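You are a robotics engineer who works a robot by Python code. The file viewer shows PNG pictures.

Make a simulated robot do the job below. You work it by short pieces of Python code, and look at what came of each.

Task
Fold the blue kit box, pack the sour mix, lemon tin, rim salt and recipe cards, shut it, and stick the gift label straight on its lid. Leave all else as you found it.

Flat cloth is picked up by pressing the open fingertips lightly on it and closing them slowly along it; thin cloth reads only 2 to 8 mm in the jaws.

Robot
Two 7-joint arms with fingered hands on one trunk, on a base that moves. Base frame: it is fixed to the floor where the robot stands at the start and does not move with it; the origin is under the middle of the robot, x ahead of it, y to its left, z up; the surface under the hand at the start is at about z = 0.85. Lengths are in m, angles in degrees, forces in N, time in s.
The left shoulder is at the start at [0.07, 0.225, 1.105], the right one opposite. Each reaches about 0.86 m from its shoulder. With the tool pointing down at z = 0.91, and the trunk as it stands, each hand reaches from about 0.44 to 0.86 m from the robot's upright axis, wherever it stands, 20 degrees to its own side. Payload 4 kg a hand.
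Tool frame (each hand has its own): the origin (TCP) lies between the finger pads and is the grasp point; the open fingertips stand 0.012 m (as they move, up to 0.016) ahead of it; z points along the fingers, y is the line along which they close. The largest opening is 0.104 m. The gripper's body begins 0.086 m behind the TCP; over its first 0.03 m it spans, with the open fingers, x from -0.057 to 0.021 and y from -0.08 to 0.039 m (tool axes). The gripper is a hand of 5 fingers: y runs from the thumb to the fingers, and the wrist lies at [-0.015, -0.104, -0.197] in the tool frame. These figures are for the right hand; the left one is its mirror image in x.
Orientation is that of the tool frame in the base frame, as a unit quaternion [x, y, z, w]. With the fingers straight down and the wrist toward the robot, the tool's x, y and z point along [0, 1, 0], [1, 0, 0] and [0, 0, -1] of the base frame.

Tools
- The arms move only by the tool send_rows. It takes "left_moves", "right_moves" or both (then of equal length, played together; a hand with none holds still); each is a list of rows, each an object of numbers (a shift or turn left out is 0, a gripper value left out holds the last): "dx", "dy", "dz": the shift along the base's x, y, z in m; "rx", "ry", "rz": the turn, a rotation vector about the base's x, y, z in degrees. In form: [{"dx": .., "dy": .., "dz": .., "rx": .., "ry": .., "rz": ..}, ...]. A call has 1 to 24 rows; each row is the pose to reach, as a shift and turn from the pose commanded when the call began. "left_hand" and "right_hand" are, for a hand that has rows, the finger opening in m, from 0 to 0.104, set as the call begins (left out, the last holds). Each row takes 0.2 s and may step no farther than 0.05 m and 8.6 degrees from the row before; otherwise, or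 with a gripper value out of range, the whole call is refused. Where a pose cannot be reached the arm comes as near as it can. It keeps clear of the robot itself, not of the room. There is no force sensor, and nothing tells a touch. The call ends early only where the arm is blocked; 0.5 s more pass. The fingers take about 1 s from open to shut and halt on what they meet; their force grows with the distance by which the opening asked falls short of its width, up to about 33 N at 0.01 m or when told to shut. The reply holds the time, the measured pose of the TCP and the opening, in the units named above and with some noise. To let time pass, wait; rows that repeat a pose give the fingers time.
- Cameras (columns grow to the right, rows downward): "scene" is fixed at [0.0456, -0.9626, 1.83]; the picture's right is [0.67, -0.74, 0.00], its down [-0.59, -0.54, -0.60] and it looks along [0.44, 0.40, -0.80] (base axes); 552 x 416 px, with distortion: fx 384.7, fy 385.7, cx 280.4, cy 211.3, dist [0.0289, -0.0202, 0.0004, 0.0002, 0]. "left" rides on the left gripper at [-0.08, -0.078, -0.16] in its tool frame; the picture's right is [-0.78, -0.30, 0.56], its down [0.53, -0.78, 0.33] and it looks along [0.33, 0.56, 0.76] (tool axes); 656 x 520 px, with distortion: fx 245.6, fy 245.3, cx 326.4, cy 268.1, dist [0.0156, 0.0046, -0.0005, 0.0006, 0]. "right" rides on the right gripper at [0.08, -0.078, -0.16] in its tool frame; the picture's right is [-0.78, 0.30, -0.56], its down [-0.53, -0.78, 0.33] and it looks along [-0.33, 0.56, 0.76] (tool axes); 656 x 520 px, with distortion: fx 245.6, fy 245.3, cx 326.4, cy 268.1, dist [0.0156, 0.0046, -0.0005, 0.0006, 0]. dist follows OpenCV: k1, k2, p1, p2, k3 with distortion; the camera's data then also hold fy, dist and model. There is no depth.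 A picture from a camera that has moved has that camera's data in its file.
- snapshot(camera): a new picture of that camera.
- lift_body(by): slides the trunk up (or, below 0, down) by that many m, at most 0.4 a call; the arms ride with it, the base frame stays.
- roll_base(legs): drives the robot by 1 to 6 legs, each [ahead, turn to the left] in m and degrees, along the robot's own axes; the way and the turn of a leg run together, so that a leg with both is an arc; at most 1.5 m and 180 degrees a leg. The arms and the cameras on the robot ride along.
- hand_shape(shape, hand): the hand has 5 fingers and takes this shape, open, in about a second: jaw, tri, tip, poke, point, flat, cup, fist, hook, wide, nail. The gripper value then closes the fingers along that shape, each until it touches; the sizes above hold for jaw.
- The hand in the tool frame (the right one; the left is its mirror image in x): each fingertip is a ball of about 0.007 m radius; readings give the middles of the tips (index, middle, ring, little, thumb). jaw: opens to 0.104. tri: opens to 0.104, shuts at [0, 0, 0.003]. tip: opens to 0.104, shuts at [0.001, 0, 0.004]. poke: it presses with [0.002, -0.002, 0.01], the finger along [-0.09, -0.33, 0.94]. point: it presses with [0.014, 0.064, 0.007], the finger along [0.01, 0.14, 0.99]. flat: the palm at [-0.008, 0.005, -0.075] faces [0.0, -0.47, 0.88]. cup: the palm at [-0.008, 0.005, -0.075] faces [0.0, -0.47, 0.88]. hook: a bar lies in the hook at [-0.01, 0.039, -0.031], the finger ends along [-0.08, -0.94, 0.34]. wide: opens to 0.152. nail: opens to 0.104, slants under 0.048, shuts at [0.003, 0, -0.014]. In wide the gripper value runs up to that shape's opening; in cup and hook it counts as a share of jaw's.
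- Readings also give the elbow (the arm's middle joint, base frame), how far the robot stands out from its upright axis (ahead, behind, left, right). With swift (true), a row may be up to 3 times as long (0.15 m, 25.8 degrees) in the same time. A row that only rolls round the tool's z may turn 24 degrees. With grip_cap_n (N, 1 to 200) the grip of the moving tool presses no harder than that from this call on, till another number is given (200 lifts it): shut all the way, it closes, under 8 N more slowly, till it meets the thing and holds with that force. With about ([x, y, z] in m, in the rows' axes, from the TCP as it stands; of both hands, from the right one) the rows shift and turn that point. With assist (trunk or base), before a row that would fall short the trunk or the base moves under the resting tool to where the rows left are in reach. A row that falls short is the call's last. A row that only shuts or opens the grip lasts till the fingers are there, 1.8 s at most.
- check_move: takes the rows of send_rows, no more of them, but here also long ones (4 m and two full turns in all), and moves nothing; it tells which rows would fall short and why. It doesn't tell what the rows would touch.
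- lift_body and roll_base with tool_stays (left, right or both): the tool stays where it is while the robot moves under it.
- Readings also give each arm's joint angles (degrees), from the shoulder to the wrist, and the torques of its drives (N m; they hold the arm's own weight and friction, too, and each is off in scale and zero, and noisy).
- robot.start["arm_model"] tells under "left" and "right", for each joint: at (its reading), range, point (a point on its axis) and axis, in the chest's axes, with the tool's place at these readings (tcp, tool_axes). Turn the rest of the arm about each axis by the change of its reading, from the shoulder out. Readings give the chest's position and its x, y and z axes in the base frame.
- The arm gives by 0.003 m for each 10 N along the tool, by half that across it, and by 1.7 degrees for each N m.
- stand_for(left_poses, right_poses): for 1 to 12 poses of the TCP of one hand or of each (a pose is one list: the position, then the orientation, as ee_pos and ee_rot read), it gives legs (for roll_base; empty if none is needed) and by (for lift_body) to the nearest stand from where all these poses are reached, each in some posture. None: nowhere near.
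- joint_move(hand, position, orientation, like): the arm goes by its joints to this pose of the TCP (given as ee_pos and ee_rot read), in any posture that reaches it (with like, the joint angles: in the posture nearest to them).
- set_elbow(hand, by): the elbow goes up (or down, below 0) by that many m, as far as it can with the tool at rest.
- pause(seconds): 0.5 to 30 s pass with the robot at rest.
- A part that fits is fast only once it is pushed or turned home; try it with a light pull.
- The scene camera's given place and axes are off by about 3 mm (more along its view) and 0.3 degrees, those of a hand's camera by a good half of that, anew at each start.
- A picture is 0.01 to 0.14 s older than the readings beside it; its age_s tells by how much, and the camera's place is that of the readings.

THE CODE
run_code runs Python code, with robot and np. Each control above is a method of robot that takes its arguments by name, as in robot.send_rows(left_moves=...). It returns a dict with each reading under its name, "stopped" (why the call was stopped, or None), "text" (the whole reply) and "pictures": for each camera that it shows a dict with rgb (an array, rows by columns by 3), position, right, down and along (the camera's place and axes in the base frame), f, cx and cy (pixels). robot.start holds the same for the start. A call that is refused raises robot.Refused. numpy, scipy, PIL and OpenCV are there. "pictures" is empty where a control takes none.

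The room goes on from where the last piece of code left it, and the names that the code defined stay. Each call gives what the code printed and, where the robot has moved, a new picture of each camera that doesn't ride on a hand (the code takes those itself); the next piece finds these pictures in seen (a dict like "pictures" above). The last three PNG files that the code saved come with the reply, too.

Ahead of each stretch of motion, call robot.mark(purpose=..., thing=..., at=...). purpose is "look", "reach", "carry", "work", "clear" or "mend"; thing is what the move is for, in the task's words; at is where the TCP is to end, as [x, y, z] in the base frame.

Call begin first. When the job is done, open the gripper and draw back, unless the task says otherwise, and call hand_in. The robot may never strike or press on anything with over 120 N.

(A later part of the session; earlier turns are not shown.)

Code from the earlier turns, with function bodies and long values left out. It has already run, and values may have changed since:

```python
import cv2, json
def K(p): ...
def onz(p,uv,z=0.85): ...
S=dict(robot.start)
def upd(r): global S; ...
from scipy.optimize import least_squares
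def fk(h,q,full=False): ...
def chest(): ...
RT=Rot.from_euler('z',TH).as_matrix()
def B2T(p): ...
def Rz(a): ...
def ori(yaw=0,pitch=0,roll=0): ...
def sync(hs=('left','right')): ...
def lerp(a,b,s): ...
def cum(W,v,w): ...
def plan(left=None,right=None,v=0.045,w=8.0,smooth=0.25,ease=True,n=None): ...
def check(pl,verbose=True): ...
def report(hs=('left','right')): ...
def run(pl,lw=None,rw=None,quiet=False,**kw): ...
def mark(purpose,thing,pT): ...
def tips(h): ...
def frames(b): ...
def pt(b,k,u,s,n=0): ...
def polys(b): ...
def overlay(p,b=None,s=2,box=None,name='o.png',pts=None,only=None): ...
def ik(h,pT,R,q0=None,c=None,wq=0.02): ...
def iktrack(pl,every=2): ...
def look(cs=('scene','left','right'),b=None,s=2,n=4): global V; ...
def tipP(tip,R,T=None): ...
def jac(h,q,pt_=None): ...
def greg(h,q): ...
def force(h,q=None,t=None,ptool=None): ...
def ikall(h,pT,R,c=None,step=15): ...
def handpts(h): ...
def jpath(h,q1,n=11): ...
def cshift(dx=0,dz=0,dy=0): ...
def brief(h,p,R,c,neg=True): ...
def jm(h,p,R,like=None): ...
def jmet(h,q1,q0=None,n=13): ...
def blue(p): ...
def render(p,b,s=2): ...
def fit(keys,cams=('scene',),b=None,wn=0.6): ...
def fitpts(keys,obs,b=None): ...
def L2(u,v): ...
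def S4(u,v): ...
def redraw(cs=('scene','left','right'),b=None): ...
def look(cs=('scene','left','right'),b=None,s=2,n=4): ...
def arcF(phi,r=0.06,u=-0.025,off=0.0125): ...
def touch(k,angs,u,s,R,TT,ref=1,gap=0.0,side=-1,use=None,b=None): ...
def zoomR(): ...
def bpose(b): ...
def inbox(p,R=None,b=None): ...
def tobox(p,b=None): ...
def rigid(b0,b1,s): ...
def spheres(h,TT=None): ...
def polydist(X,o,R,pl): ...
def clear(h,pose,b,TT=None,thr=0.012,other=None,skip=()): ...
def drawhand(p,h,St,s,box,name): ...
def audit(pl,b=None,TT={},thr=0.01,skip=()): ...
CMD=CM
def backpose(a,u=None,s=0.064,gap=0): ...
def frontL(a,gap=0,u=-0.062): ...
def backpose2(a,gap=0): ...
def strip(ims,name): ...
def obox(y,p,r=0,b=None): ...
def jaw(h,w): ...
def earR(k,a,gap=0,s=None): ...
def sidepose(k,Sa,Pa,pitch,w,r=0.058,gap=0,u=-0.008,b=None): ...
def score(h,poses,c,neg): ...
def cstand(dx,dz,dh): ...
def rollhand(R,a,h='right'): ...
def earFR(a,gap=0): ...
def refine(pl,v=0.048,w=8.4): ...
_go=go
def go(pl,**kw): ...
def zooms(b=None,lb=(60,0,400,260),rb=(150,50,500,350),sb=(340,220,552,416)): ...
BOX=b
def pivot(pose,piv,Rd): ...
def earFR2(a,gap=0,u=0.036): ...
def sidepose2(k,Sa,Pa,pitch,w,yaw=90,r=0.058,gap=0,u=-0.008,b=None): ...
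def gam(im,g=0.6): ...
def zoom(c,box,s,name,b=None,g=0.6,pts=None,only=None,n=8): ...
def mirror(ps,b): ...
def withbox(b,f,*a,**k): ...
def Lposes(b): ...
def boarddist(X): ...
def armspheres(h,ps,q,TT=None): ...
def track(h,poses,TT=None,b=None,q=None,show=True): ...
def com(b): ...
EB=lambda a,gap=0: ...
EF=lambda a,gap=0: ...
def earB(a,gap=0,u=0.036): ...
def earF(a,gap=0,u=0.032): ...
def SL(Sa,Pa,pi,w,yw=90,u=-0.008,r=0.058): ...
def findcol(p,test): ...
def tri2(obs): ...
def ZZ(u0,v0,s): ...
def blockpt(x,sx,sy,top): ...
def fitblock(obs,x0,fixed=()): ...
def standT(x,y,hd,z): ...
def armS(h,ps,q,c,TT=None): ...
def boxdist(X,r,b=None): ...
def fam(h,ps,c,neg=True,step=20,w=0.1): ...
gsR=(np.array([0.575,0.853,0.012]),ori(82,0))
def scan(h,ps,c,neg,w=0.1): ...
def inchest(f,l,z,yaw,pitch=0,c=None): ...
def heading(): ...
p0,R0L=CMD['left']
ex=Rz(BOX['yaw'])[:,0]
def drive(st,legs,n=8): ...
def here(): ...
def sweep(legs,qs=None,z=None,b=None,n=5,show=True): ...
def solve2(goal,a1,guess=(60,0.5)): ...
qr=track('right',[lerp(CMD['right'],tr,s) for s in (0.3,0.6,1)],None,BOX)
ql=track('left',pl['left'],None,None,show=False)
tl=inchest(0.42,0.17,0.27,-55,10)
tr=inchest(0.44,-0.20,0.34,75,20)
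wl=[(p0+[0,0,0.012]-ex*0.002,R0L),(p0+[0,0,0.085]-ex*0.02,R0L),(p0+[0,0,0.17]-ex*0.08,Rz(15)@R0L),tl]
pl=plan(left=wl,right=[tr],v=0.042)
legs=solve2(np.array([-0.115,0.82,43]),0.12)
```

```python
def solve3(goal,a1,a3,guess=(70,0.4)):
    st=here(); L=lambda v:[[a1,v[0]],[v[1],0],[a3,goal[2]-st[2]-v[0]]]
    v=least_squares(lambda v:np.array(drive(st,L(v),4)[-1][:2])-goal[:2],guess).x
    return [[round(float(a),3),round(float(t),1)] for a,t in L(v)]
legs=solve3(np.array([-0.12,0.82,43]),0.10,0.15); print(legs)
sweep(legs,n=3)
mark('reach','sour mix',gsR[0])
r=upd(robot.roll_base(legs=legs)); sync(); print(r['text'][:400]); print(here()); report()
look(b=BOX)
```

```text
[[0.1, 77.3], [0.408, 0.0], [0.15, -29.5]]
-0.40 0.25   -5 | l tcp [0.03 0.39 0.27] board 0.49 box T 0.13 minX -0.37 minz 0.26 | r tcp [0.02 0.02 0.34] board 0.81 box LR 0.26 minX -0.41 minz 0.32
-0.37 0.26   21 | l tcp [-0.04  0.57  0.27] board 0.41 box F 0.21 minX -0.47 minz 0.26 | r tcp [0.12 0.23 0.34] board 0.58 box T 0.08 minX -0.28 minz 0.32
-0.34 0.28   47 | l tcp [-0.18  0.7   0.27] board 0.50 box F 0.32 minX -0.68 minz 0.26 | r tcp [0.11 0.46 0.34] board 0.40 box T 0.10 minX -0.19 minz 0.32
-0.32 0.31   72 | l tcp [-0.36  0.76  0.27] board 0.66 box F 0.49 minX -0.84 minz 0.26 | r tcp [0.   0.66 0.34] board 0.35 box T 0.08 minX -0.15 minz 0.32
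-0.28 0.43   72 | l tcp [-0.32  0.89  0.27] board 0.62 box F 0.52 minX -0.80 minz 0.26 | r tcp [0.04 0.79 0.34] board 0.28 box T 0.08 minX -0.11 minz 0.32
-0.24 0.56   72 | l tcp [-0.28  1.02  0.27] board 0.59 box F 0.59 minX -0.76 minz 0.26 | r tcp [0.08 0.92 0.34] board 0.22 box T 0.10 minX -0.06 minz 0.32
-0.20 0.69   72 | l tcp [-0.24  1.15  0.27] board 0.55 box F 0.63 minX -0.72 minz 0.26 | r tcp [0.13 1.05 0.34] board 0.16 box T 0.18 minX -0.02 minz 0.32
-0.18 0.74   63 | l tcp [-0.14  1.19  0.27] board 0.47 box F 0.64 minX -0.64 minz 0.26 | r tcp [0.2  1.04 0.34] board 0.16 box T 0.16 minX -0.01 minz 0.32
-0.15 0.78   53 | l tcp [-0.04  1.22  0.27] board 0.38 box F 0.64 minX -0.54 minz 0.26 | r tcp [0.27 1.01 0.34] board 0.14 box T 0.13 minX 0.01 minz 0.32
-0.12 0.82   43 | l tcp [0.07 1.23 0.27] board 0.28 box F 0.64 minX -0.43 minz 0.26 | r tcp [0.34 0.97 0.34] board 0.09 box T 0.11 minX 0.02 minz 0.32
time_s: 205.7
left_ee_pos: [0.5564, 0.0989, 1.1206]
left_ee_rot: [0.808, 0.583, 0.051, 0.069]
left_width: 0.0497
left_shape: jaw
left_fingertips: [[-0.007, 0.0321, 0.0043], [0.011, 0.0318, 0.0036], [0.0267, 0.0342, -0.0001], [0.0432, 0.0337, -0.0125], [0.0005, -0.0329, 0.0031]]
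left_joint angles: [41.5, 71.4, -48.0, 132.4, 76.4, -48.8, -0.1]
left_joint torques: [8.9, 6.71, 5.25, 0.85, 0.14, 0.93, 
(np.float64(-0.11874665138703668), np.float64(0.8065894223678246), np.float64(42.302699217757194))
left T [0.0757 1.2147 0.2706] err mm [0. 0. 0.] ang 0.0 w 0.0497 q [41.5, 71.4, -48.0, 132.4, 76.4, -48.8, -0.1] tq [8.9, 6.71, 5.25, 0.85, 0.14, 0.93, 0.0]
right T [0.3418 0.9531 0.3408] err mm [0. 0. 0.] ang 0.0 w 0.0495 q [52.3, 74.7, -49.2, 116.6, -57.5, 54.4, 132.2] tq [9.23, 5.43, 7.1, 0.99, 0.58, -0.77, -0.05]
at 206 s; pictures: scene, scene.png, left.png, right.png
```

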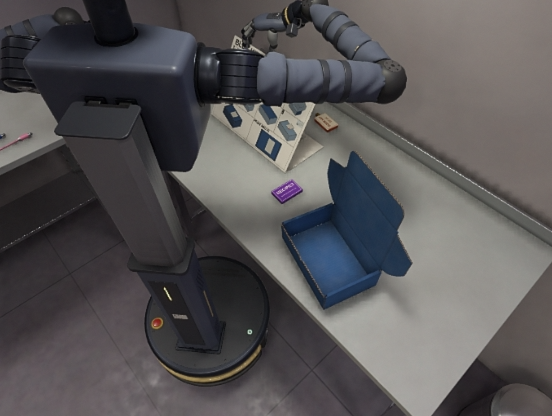

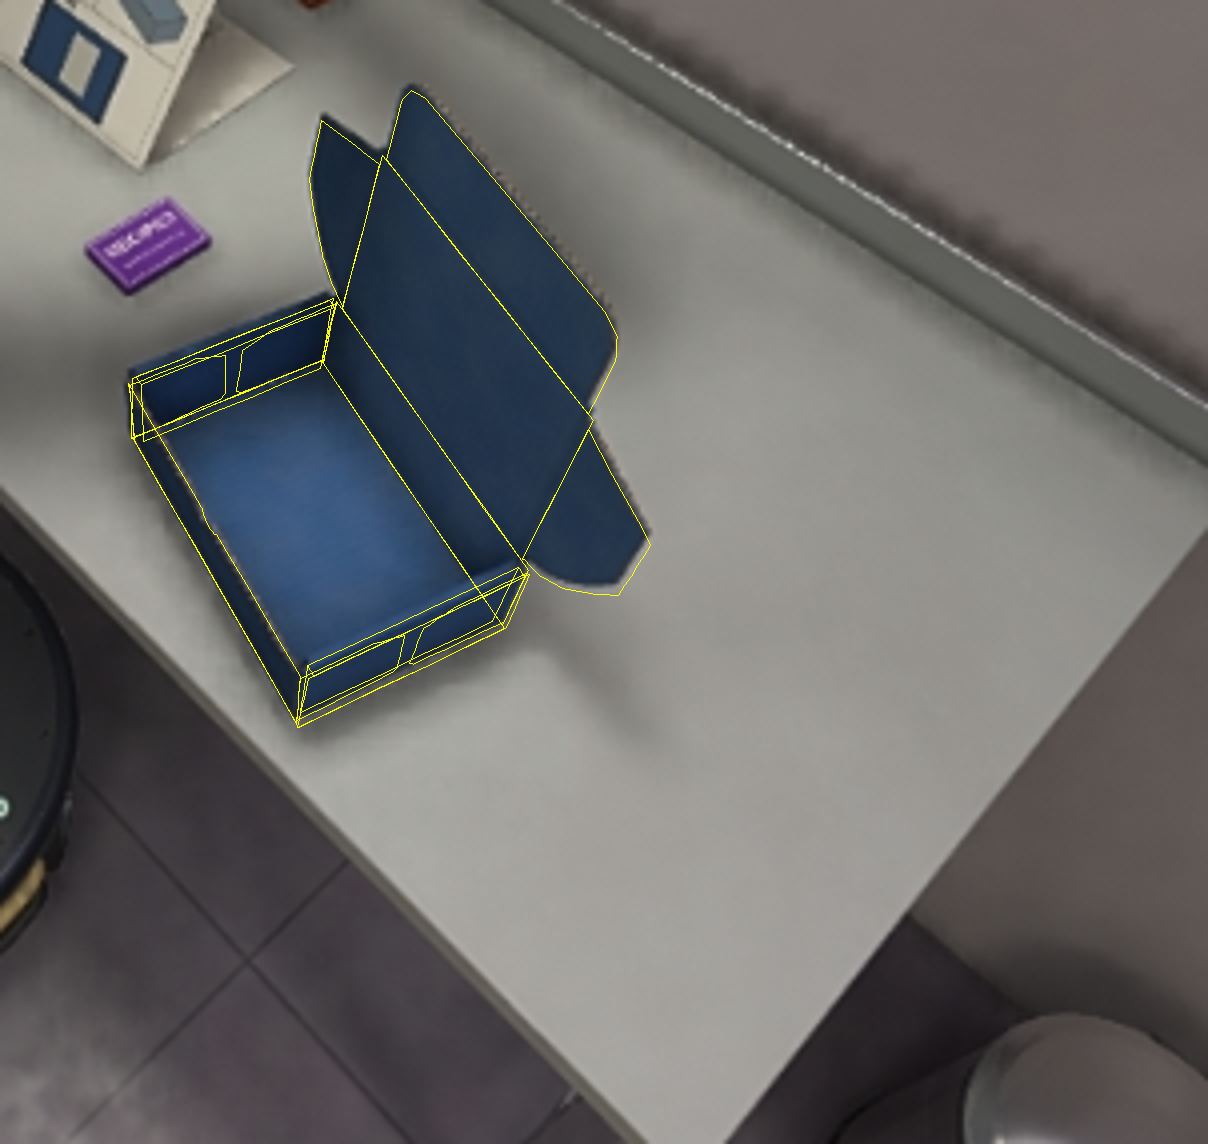

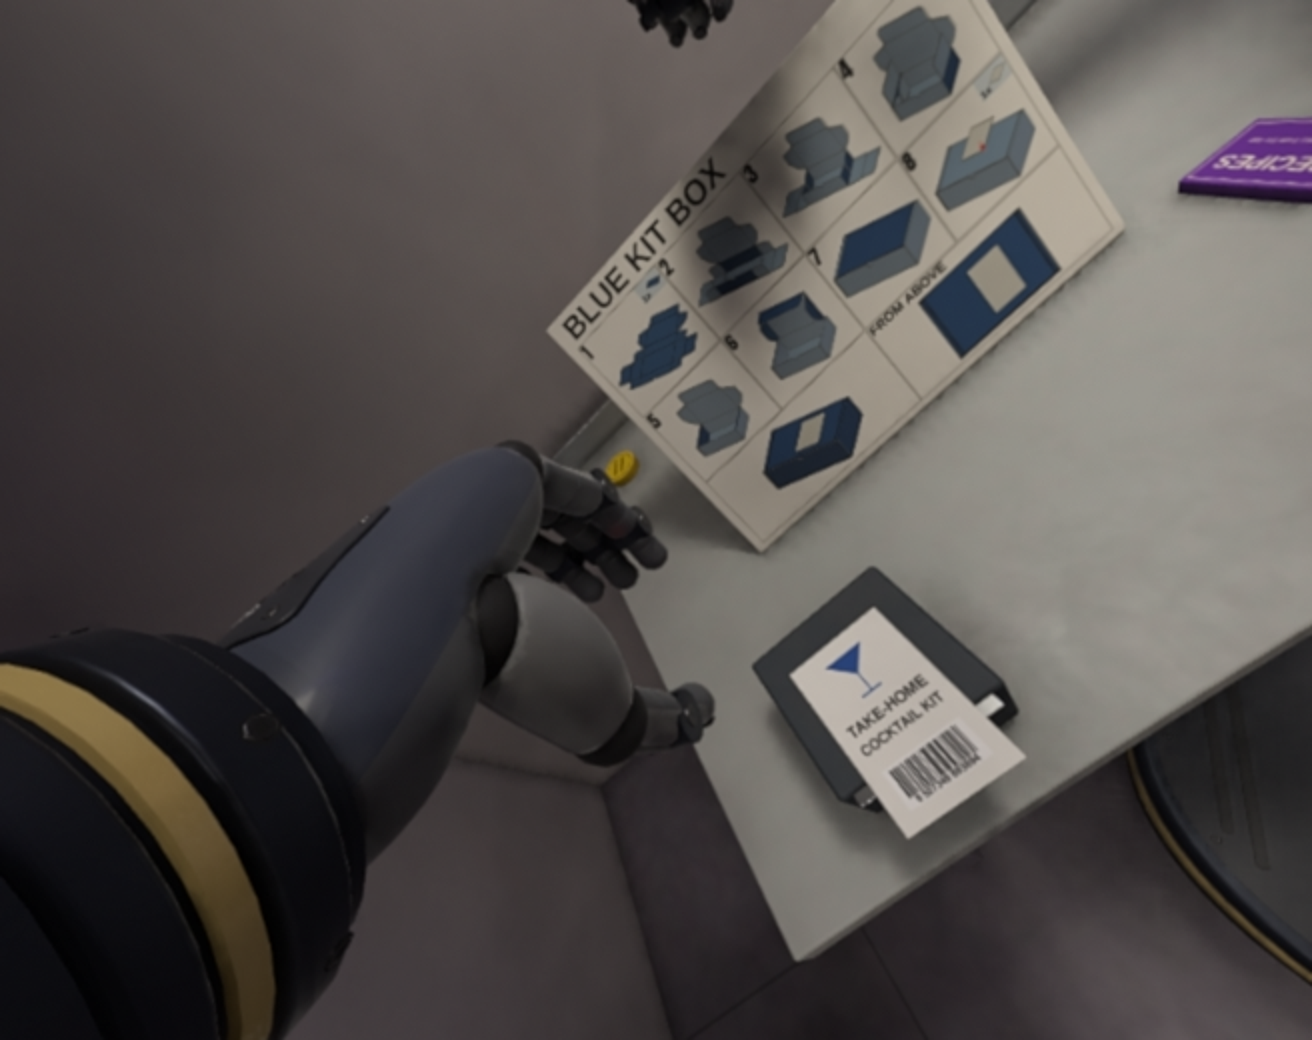

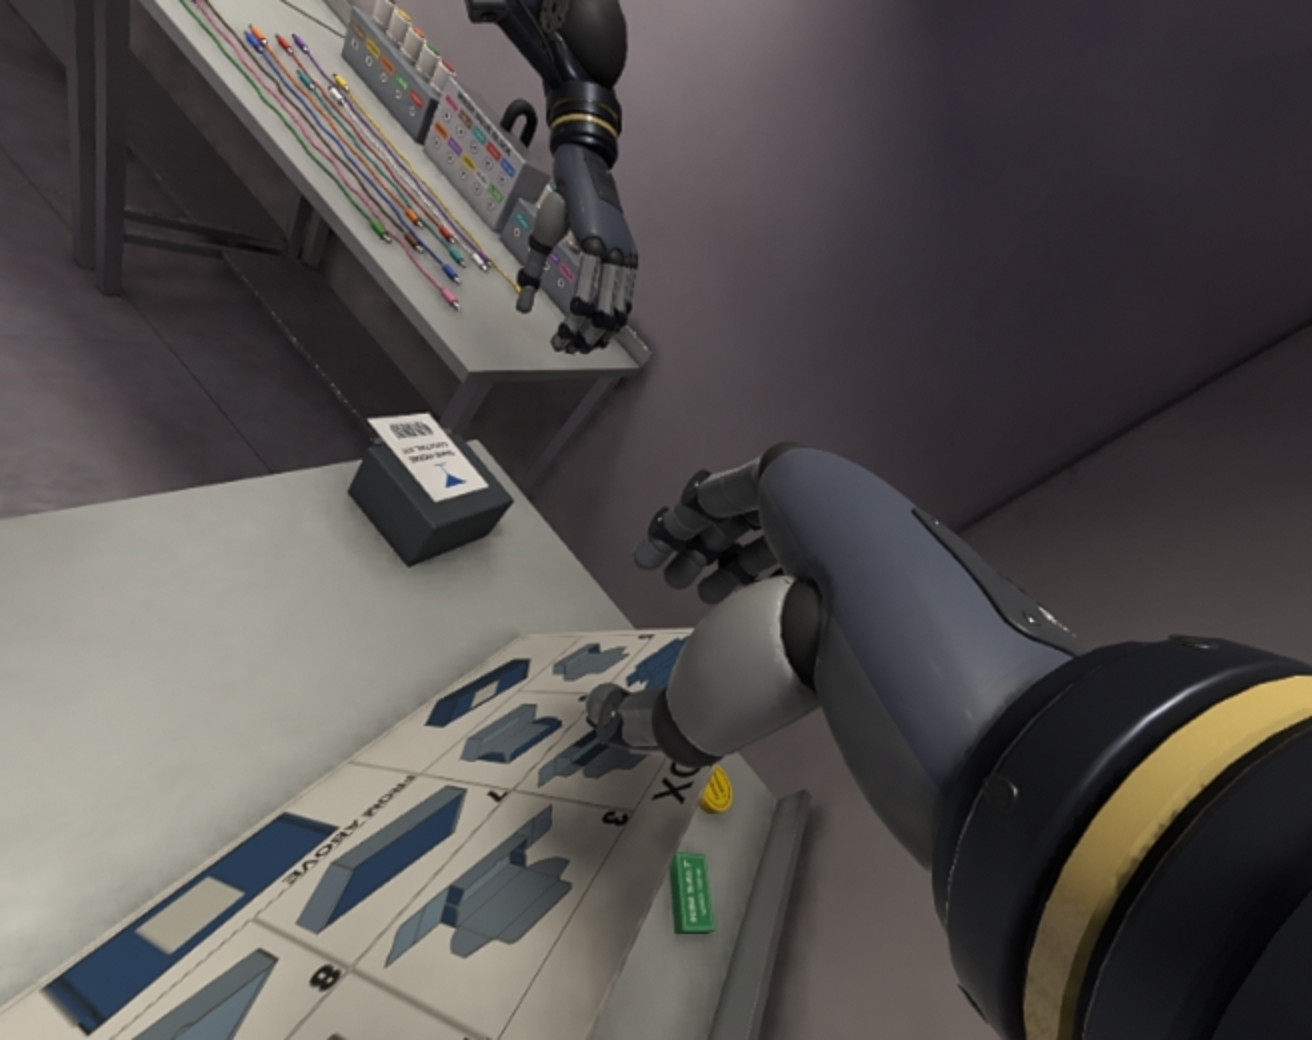

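```python
PK1=dict(V)
zoom('right',(320,370,400,480),10,'z1.png',None,0.7)
zoom('left',(360,270,530,430),7,'z2.png',None,0.8)
zoom('left',(290,210,340,260),14,'z3.png',None,0.7)
print('label corners')
for a,b in (((874,607),(434,502)),((791,676),(488,487)),((908,838),(428,413)),((1025,757),(368,419))):
    print(tri2([(V['left'],L2(*a)),(V['right'],L2(*b))]))
print('disp', tri2([(V['left'],L2(872,567)),(V['right'],L2(436,531))]),tri2([(V['left'],L2(753,665)),(V['right'],L2(512,501))]))
print('tin',tri2([(V['left'],L2(621,466)),(V['right'],L2(717,787))]))
print('board BL',B2T(onz(V['left'],L2(762,551))),B2T(onz(V['right'],L2(518,634))),'BR',B2T(onz(V['left'],L2(1125,231))))
print('table corner',B2T(onz(V['left'],L2(797,960))))
```

```text
label corners
(array([0.12158307, 1.14181692, 0.07979012]), [array([2.2, 0.1]), array([1.5, 0.2])])
(array([0.1214225 , 1.21728923, 0.07939327]), [array([1.6, 0.2]), array([1., 0.])])
(array([0.00909864, 1.21691013, 0.08181843]), [array([2.8, 0.7]), array([1.2, 0.3])])
(array([0.00909739, 1.14295742, 0.08082702]), [array([3.5, 0.6]), array([1.5, 0.5])])
disp (array([0.14971336, 1.12336918, 0.07469569]), [array([0.9, 0. ]), array([0.6, 0.1])]) (array([0.14734578, 1.23588117, 0.07795703]), [array([1.9, 0.3]), array([ 1.2, -0. ])])
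tin (array([0.56628863, 1.25156241, 0.01969943]), [array([-0.1, -0. ]), array([-0.1,  0. ])])
board BL [0.28882051 1.17981042 0.        ] [0.27170153 1.18139047 0.        ] BR [ 2.88285238e-01  7.60153124e-01 -1.11022302e-16]
table corner [0.00565945 1.34585301 0.        ]
at 206 s; pictures: z1.png, z2.png, z3.png
```

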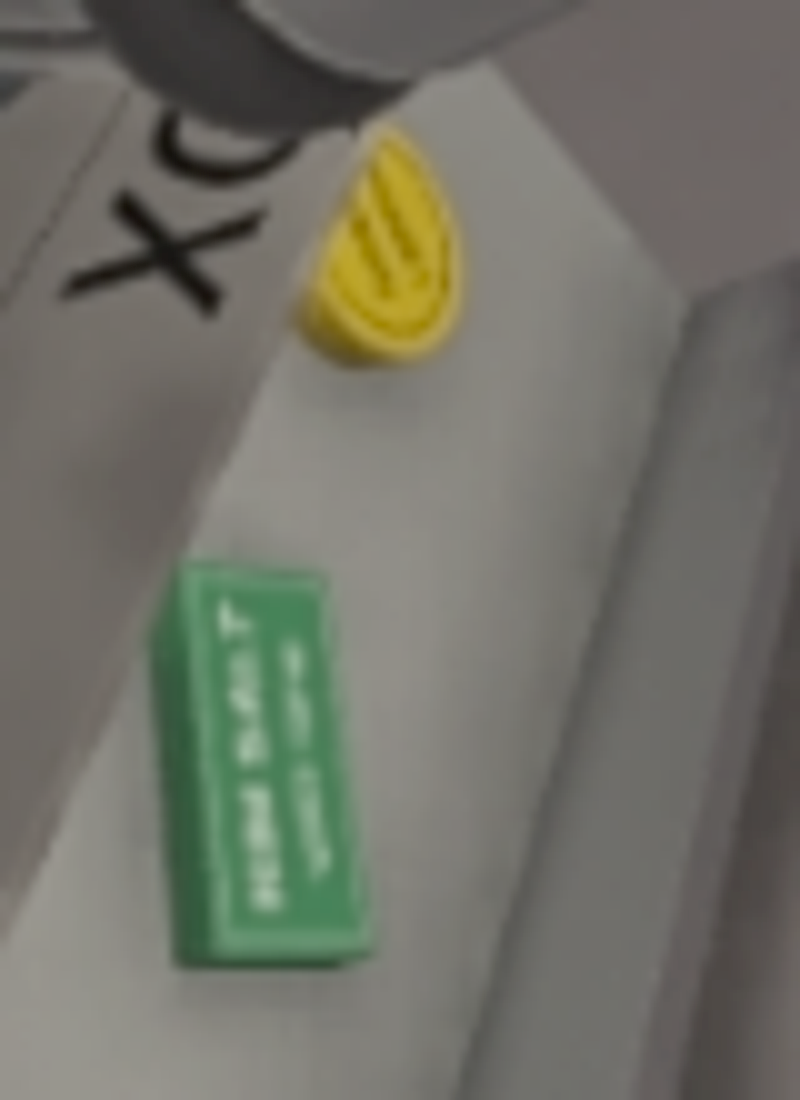

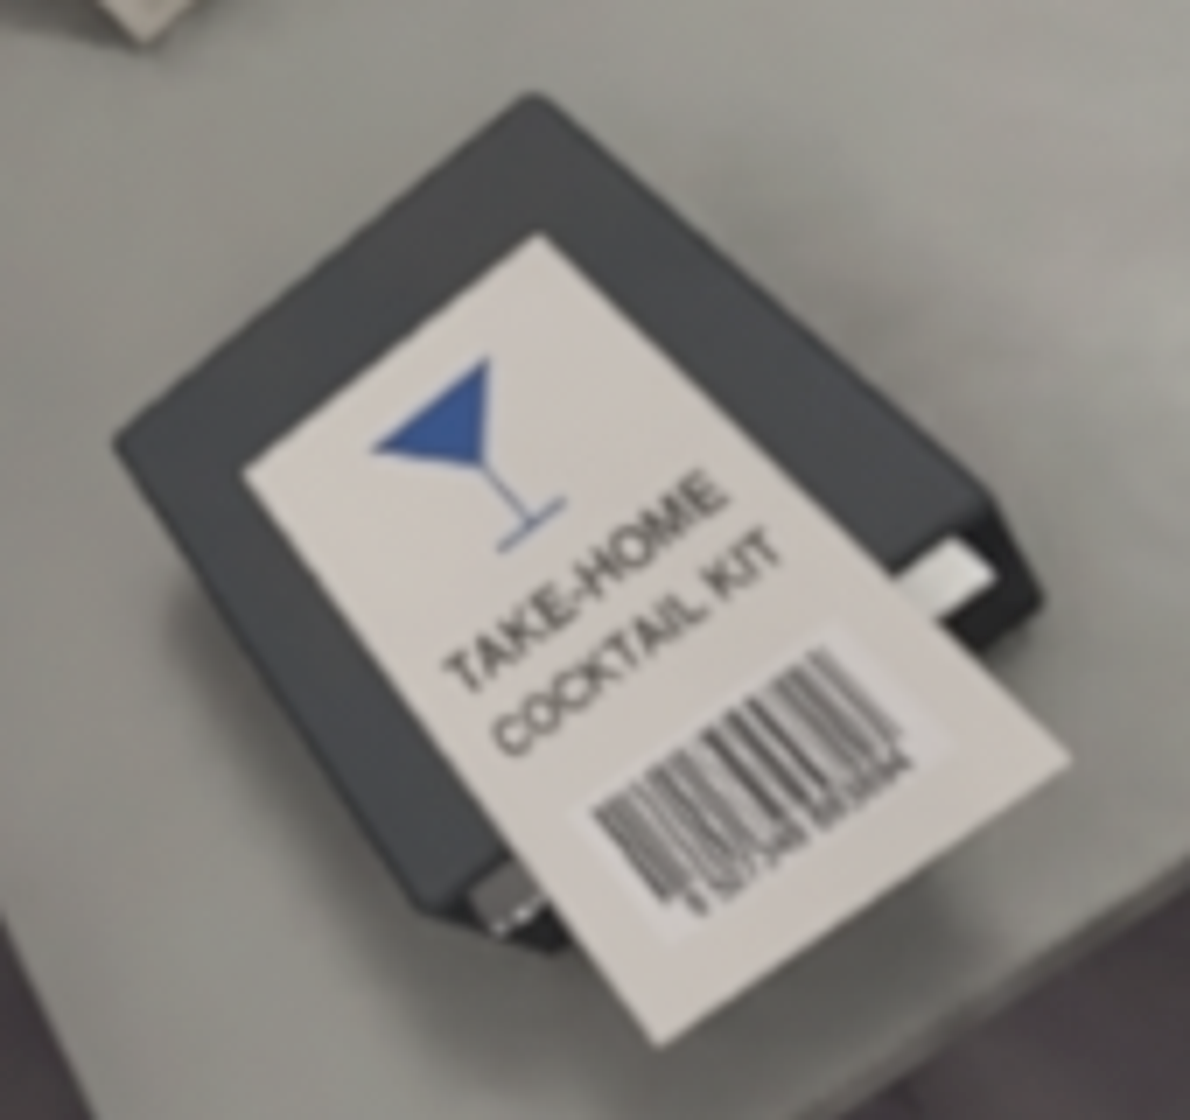

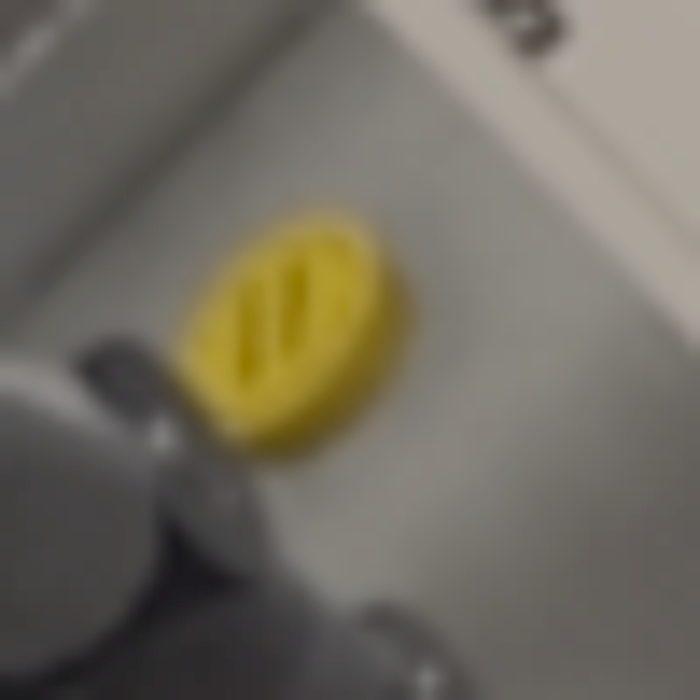

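```python
Z=ZZ(320,370,10); p=V['right']
for uv in ((180,558),(328,572),(376,955),(215,957)):
    print(np.round(B2T(onz(p,Z(*uv),0.85+0.02)),4))
obs=[(p,-1,1,1,Z(180,558)),(p,1,1,1,Z(328,572)),(p,1,-1,1,Z(376,955)),(p,-1,-1,1,Z(215,957)),(p,-1,-1,0,Z(176,966)),(p,-1,1,0,Z(150,625)),(p,1,-1,0,Z(335,968))]
SALT=fitblock(obs,[0.56,1.09,10,0.035,0.075,0.02])
print('tin',[np.round(B2T(onz(p,Z(*uv),0.868)),4) for uv in ((395,118),(464,260),(405,362),(318,275),(385,243))])
print('backsplash',[np.round(B2T(onz(p,Z(*uv))),4) for uv in ((690,300),(460,1090))])
# label target on the board
pl_=V['left']; 
src=np.array([L2(1020,208),L2(1060,270),L2(962,358),L2(920,300)],np.float32)
und=lambda a:cv2.undistortPoints(np.array(a,np.float32).reshape(-1,1,2),K(pl_),np.array(pl_['dist'],float)).reshape(-1,2)
zoom('left',(450,95,540,190),12,'z1.png',None,0.7)
zoom('left',(370,185,445,255),14,'z2.png',None,0.7)
zoom('left',(455,20,530,110),12,'z3.png',None,0.7)
```

```text
[0.5546 1.1475 0.02  ]
[0.5866 1.1748 0.02  ]
[0.6271 1.1256 0.02  ]
[0.5952 1.0982 0.02  ]
[5.95900e-01 1.14040e+00 4.11575e+01 4.16000e-02 6.15000e-02 1.37000e-02] [ 0.2  1.9 -0.1  1.5  0.3 -0.2  0.8  0.1  0.   0.3 -1.  -3.3 -0.3 -0.4]
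tin [array([0.5567, 1.2826, 0.018 ]), array([0.5894, 1.2693, 0.018 ]), array([0.5854, 1.2324, 0.018 ]), array([0.5563, 1.2285, 0.018 ]), array([0.5683, 1.252 , 0.018 ])]
backsplash [array([0.6671, 1.3465, 0.    ]), array([0.6683, 1.1361, 0.    ])]
at 206 s; pictures: z1.png, z2.png, z3.png
```

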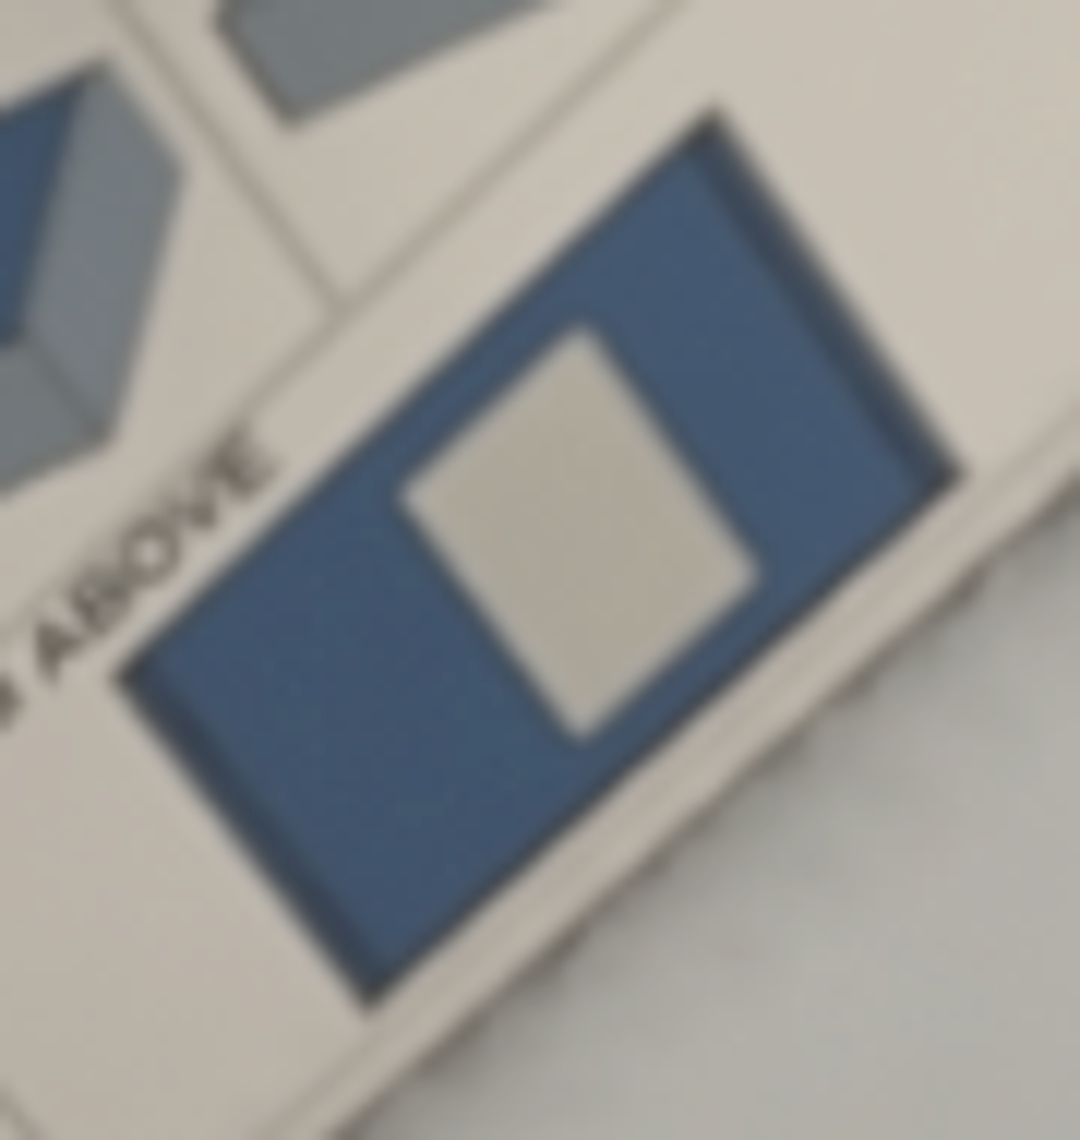

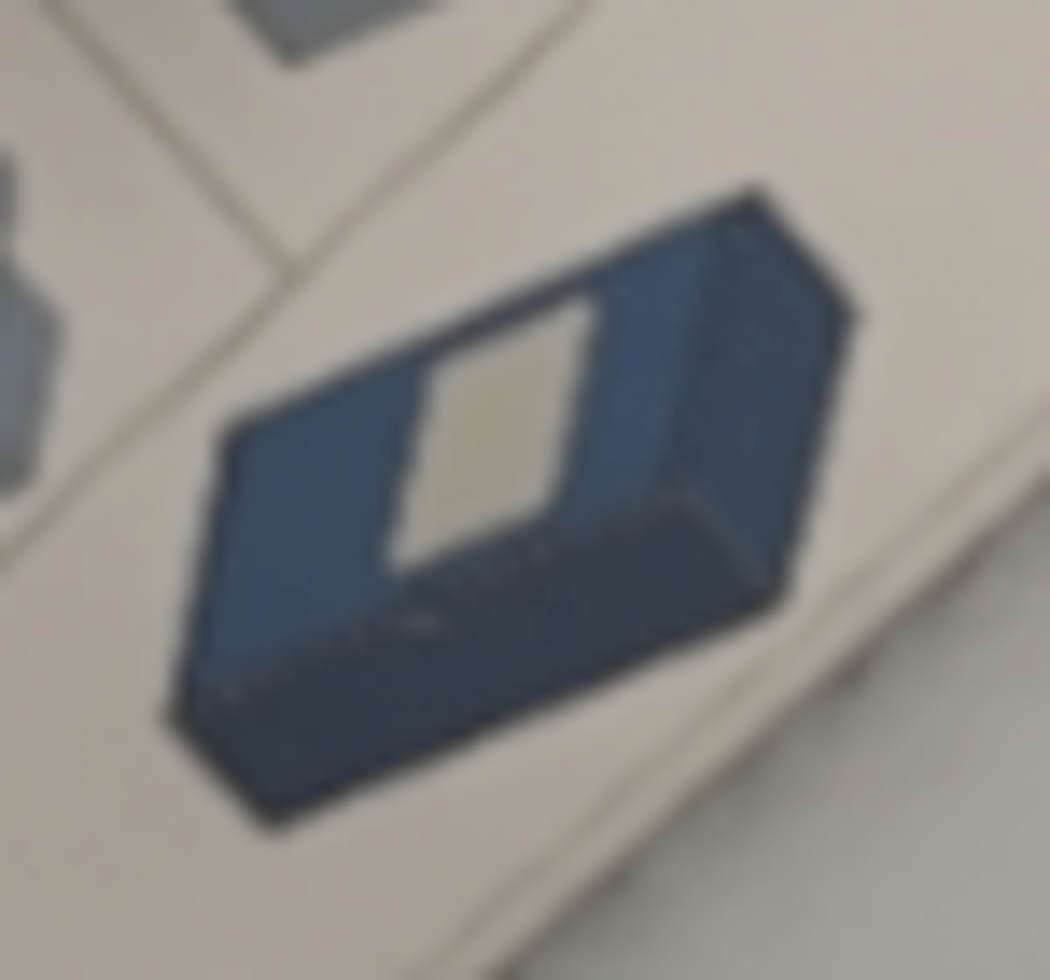

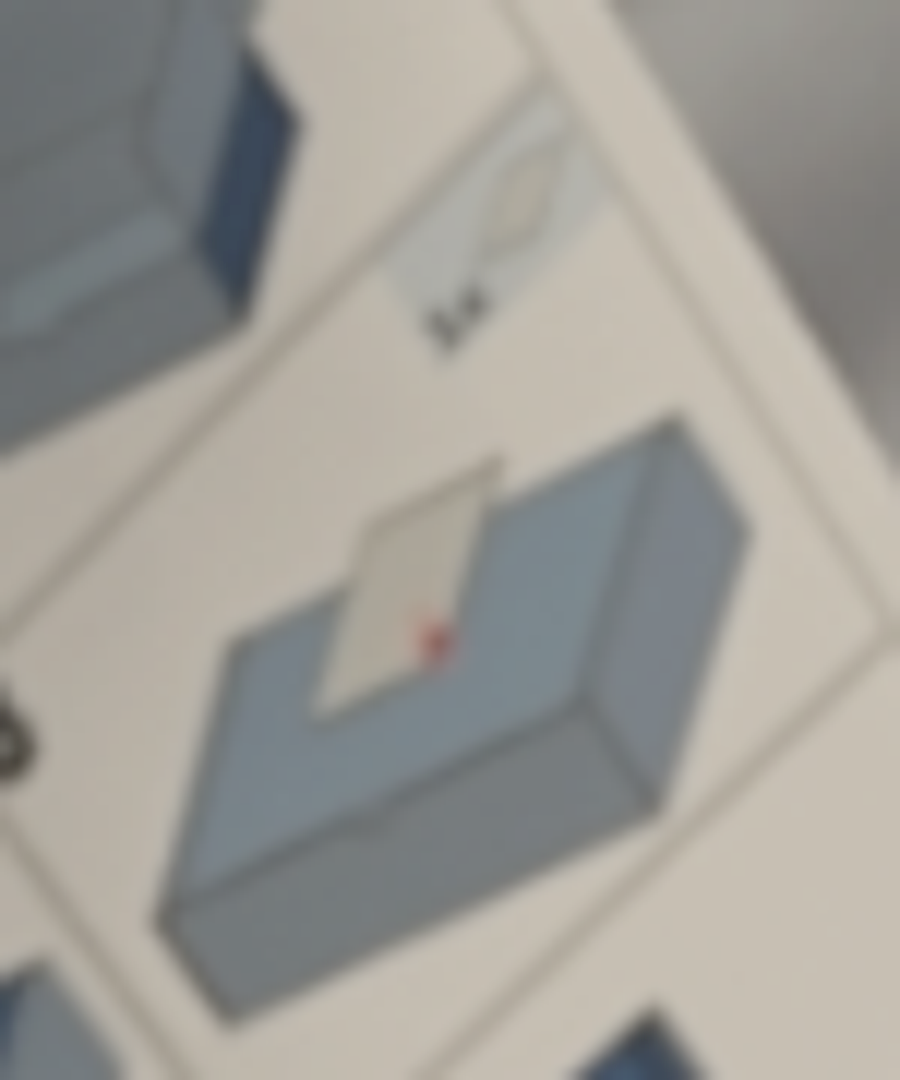

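```python
Z=ZZ(450,95,12)
H=cv2.getPerspectiveTransform(und([Z(714,108),Z(962,475),Z(368,1010),Z(114,680)]).astype(np.float32),np.array([[0.083,-0.127],[-0.083,-0.127],[-0.083,0.127],[0.083,0.127]],np.float32))
lab=cv2.perspectiveTransform(und([Z(582,320),Z(765,575),Z(582,745),Z(395,492)]).reshape(-1,1,2),H).reshape(-1,2); print(np.round(lab,4),lab.mean(0))
def boarddist(X):
    o=np.array([0.282,0.76,0]); s=np.array([0.148,0,0.267]); Ls=np.linalg.norm(s); s/=Ls; u=np.array([0,1.,0])
    D=X-o; a=np.clip(D@u,0,0.422); c=np.clip(D@s,0,Ls)
    return np.linalg.norm(D-a[:,None]*u-c[:,None]*s,axis=1)
def track(h,poses,TT=None,b=None,q=None,show=True,c=None):
    c=c or chest()
    for i,ps in enumerate(poses):
        q,e,a,el,wr=ik(h,ps[0],ps[1],q,c)
        X,r=armS(h,ps,q,c,TT); bb=b[i] if isinstance(b,list) else b
        s='' if bb is None else 'arm-box %s %.3f'%boxdist(X[-18:],r[-18:],bb)
        d=boarddist(X)-r; k=d.argmin()
        if show: print(h,i,np.round(ps[0],3),np.round(q).astype(int),'e %.1f %.1f'%(e,a),'elbow',np.round(el,2),'board %.3f(%d)'%(d[k],k-len(X)),'wall %.3f'%(0.667-(X[:,0]+r).max()),s)
    return q
preS=(np.array([0.575,0.80,0.09]),ori(82,0))
pl=plan(right=[(np.array([0.46,0.83,0.345]),ori(100,12)),(np.array([0.565,0.76,0.28]),ori(88,4)),preS],v=0.042)
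track('right',pl['right']+[gsR],jaw('right',0.12),BOX); print(check(pl,False)['text'])
```

```text
[[ 0.0596 -0.059 ]
 [-0.0603 -0.0601]
 [-0.0615  0.0181]
 [ 0.0609  0.0187]] [-0.0003439  -0.02058184]
right 0 [0.356 0.938 0.341] [ 52  78 -49 116 -56  55 131] e 0.0 0.0 elbow [0.35 0.5  0.46] board 0.061(-36) wall 0.176 arm-box T 0.109
right 1 [0.385 0.908 0.342] [ 51  83 -48 114 -53  55 129] e 0.0 0.0 elbow [0.34 0.48 0.48] board 0.050(-36) wall 0.160 arm-box T 0.116
right 2 [0.414 0.878 0.342] [ 50  88 -49 112 -51  56 127] e 0.0 0.0 elbow [0.33 0.46 0.49] board 0.048(-36) wall 0.143 arm-box T 0.126
right 3 [0.445 0.849 0.339] [ 50  91 -49 108 -50  56 125] e 0.0 0.0 elbow [0.32 0.45 0.51] board 0.055(-36) wall 0.125 arm-box T 0.134
right 4 [0.475 0.822 0.331] [ 49  93 -50 104 -50  57 123] e 0.0 0.0 elbow [0.31 0.45 0.51] board 0.067(-36) wall 0.105 arm-box T 0.138
right 5 [0.507 0.799 0.316] [ 48  93 -51  98 -51  58 122] e 0.0 0.0 elbow [0.31 0.45 0.51] board 0.079(-68) wall 0.084 arm-box T 0.137
right 6 [0.536 0.781 0.292] [ 47  91 -52  93 -54  58 121] e 0.0 0.0 elbow [0.32 0.45 0.5 ] board 0.096(-68) wall 0.063 arm-box T 0.131
right 7 [0.556 0.773 0.257] [ 46  88 -54  88 -56  56 121] e 0.0 0.0 elbow [0.33 0.46 0.49] board 0.112(-70) wall 0.049 arm-box T 0.122
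right 8 [0.566 0.775 0.217] [ 44  85 -56  85 -59  53 120] e 0.0 0.0 elbow [0.33 0.47 0.47] board 0.115(-41) wall 0.042 arm-box T 0.112
right 9 [0.57  0.782 0.176] [ 42  81 -57  82 -61  49 120] e 0.0 0.0 elbow [0.34 0.49 0.46] board 0.088(-20) wall 0.038 arm-box T 0.101
right 10 [0.573 0.791 0.135] [ 40  77 -59  79 -63  45 120] e 0.0 0.0 elbow [0.35 0.5  0.44] board 0.057(-20) wall 0.035 arm-box T 0.090
right 11 [0.574 0.797 0.104] [ 39  73 -60  76 -64  43 120] e 0.0 0.0 elbow [0.35 0.51 0.42] board 0.042(-20) wall 0.032 arm-box T 0.082
right 12 [0.575 0.8   0.09 ] [ 39  71 -61  74 -64  42 120] e 0.0 0.0 elbow [0.35 0.52 0.41] board 0.040(-20) wall 0.031 arm-box T 0.078
right 13 [0.575 0.853 0.012] [ 39  57 -62  60 -67  39 115] e 0.0 0.0 elbow [0.36 0.58 0.36] board 0.050(-11) wall 0.031 arm-box T 0.072
every row is in reach
right fingertips at the last pose, as now bent (base frame): [[1.013, -0.331, 0.935], [1.03, -0.335, 0.935], [1.047, -0.338, 0.938], [1.062, -0.34, 0.951], [1.004, -0.396, 0.936]]
at 206 s; pictures: scene
```

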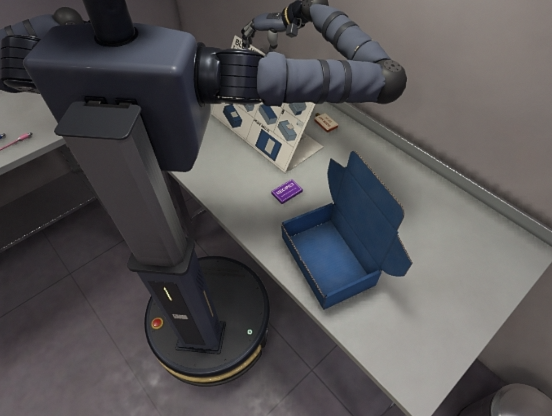

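```python
preS=(np.array([0.577,0.815,0.085]),ori(82,0))
pl=plan(right=[(np.array([0.46,0.83,0.35]),ori(100,12)),(np.array([0.57,0.76,0.28]),ori(88,4)),preS],v=0.045)
mark('reach','sour mix',gsR[0])
go(pl,rw=0.104)
print(B2T(S['right_elbow']))
look(('scene','right'))
```

```text
right T [0.5749 0.8137 0.0838] err mm [-2.1 -1.3 -1.2] ang 0.3 w 0.1028 q [39.2, 68.9, -60.2, 72.6, -66.7, 42.3, 120.9] tq [10.28, 10.8, 6.9, 1.62, 0.41, -0.53, -0.02]
[0.3579967  0.52712375 0.4003    ]
at 209 s; pictures: scene, scene.png, right.png
```

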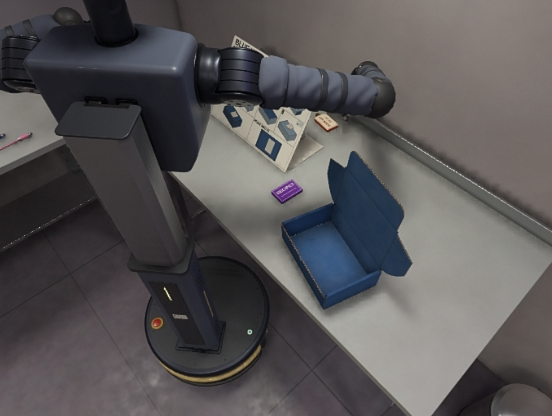

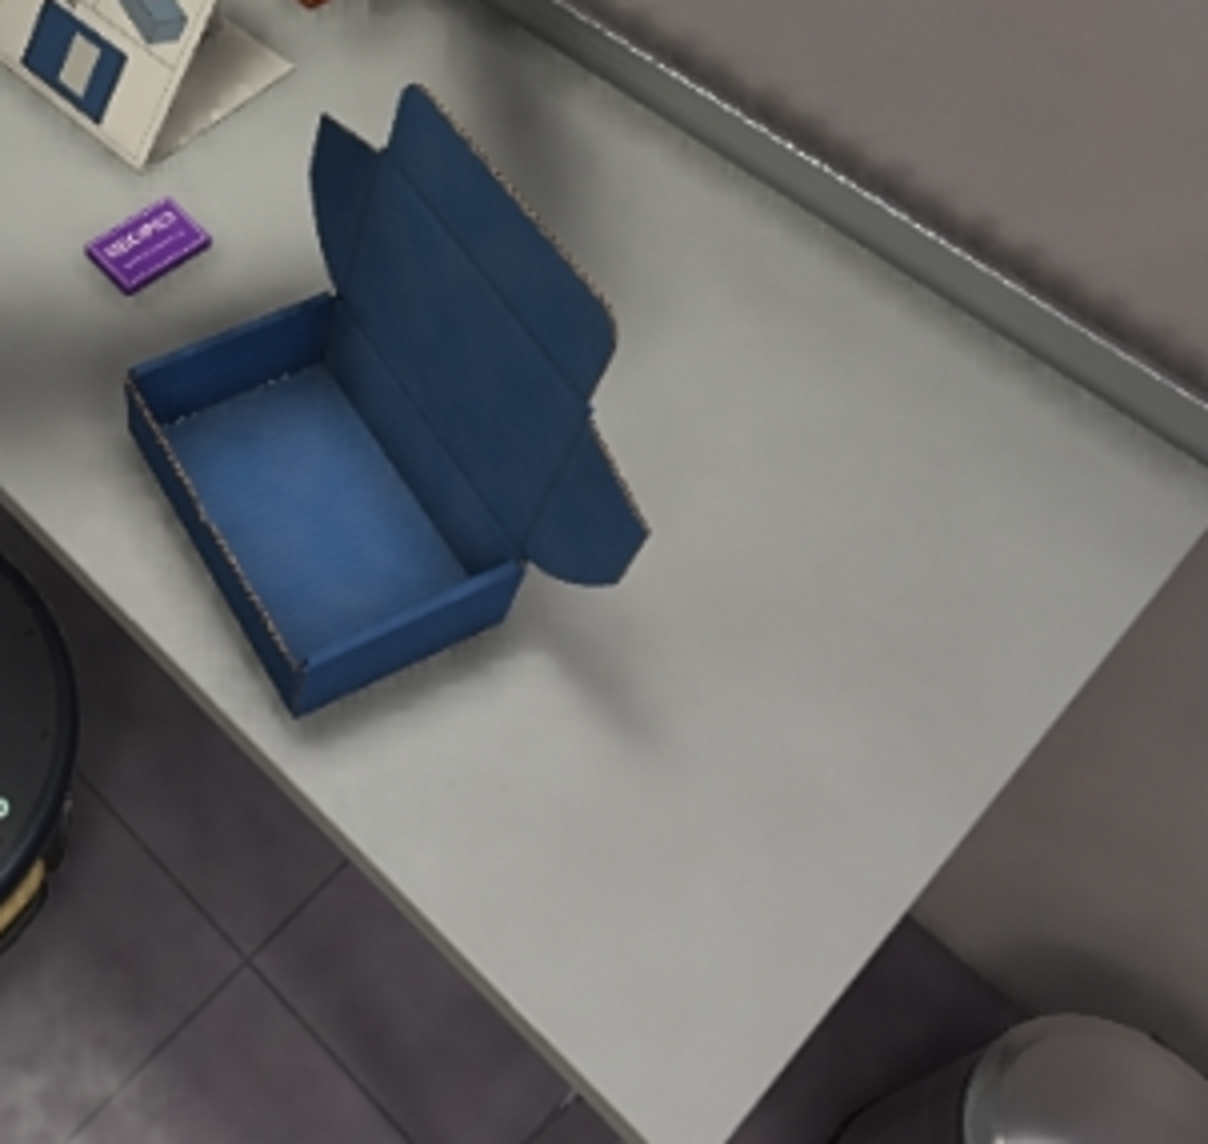

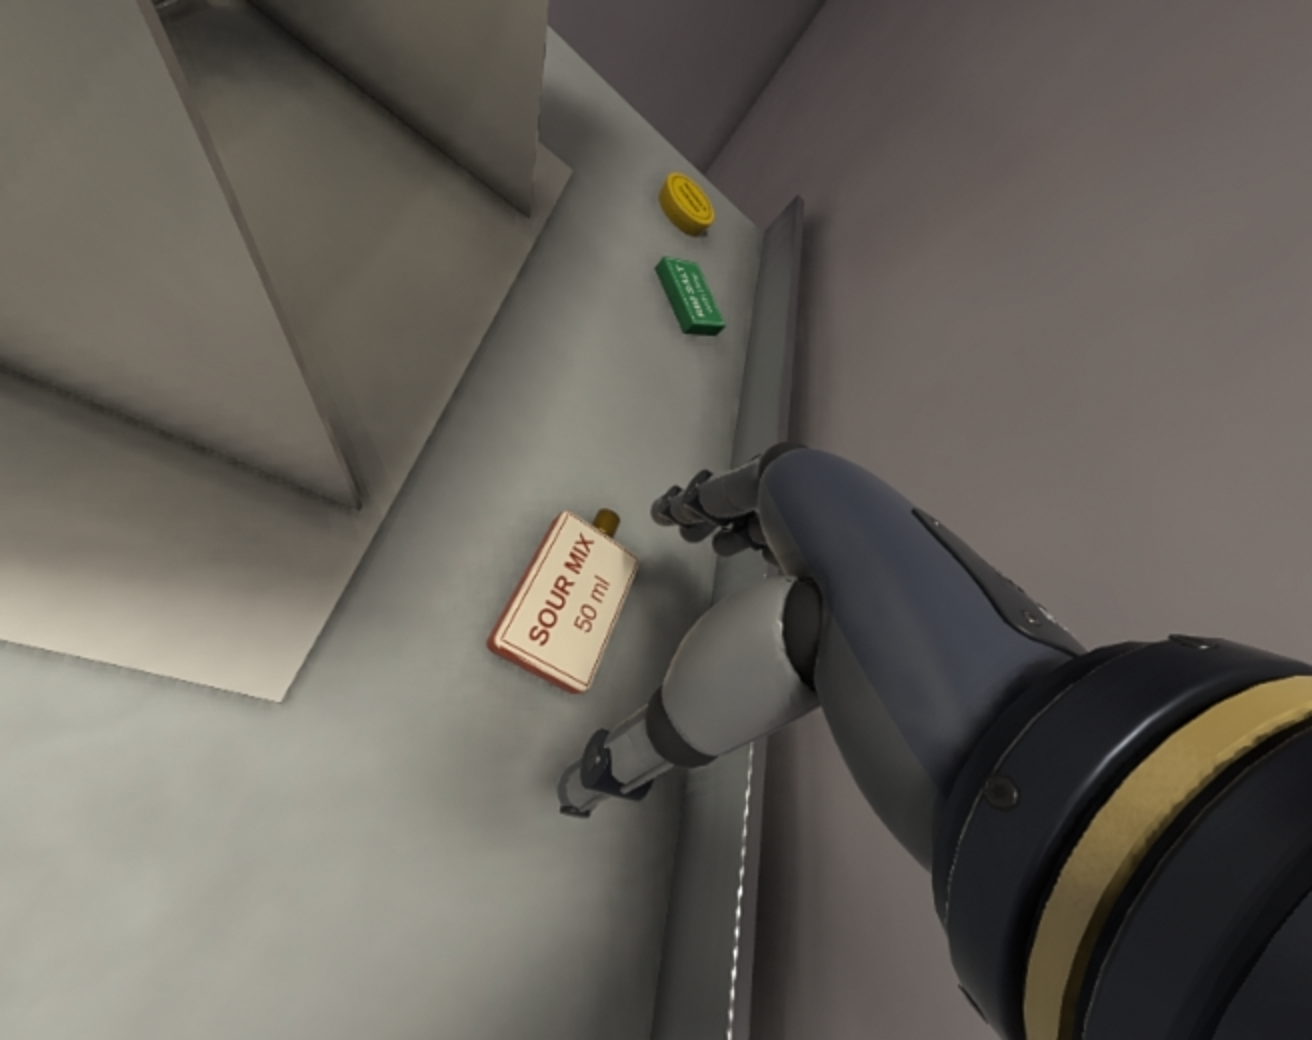

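```python
PK2=dict(V); p=V['right']
zoom('right',(235,245,335,355),10,'z1.png',None,0.8)
zoom('right',(315,75,375,175),12,'z2.png',None,0.8)
for uv in ((360,510),(530,215),(283,702),(574,168),(0,365)): print(uv,np.round(B2T(onz(p,L2(*uv),0.853)),4))
print('backsplash',[np.round(B2T(onz(p,L2(*uv))),4) for uv in ((762,235),(735,440),(680,830),(655,1030))])
print(S['right_fingertips'])
```

```text
(360, 510) [0.4626 0.8455 0.003 ]
(530, 215) [0.4596 1.1001 0.003 ]
(283, 702) [0.4739 0.7632 0.003 ]
(574, 168) [0.4692 1.1851 0.003 ]
(0, 365) [0.3486 0.844  0.003 ]
backsplash [array([0.6651, 1.3367, 0.    ]), array([0.6681, 1.0297, 0.    ]), array([0.6675, 0.7511, 0.    ]), array([0.6686, 0.6747, 0.    ])]
[[0.0063, 0.0559, 0.0045], [-0.0104, 0.0597, 0.0041], [-0.0283, 0.0595, -0.0008], [-0.043, 0.0561, -0.0201], [0.0008, -0.0602, 0.002]]
at 209 s; pictures: z1.png, z2.png
```

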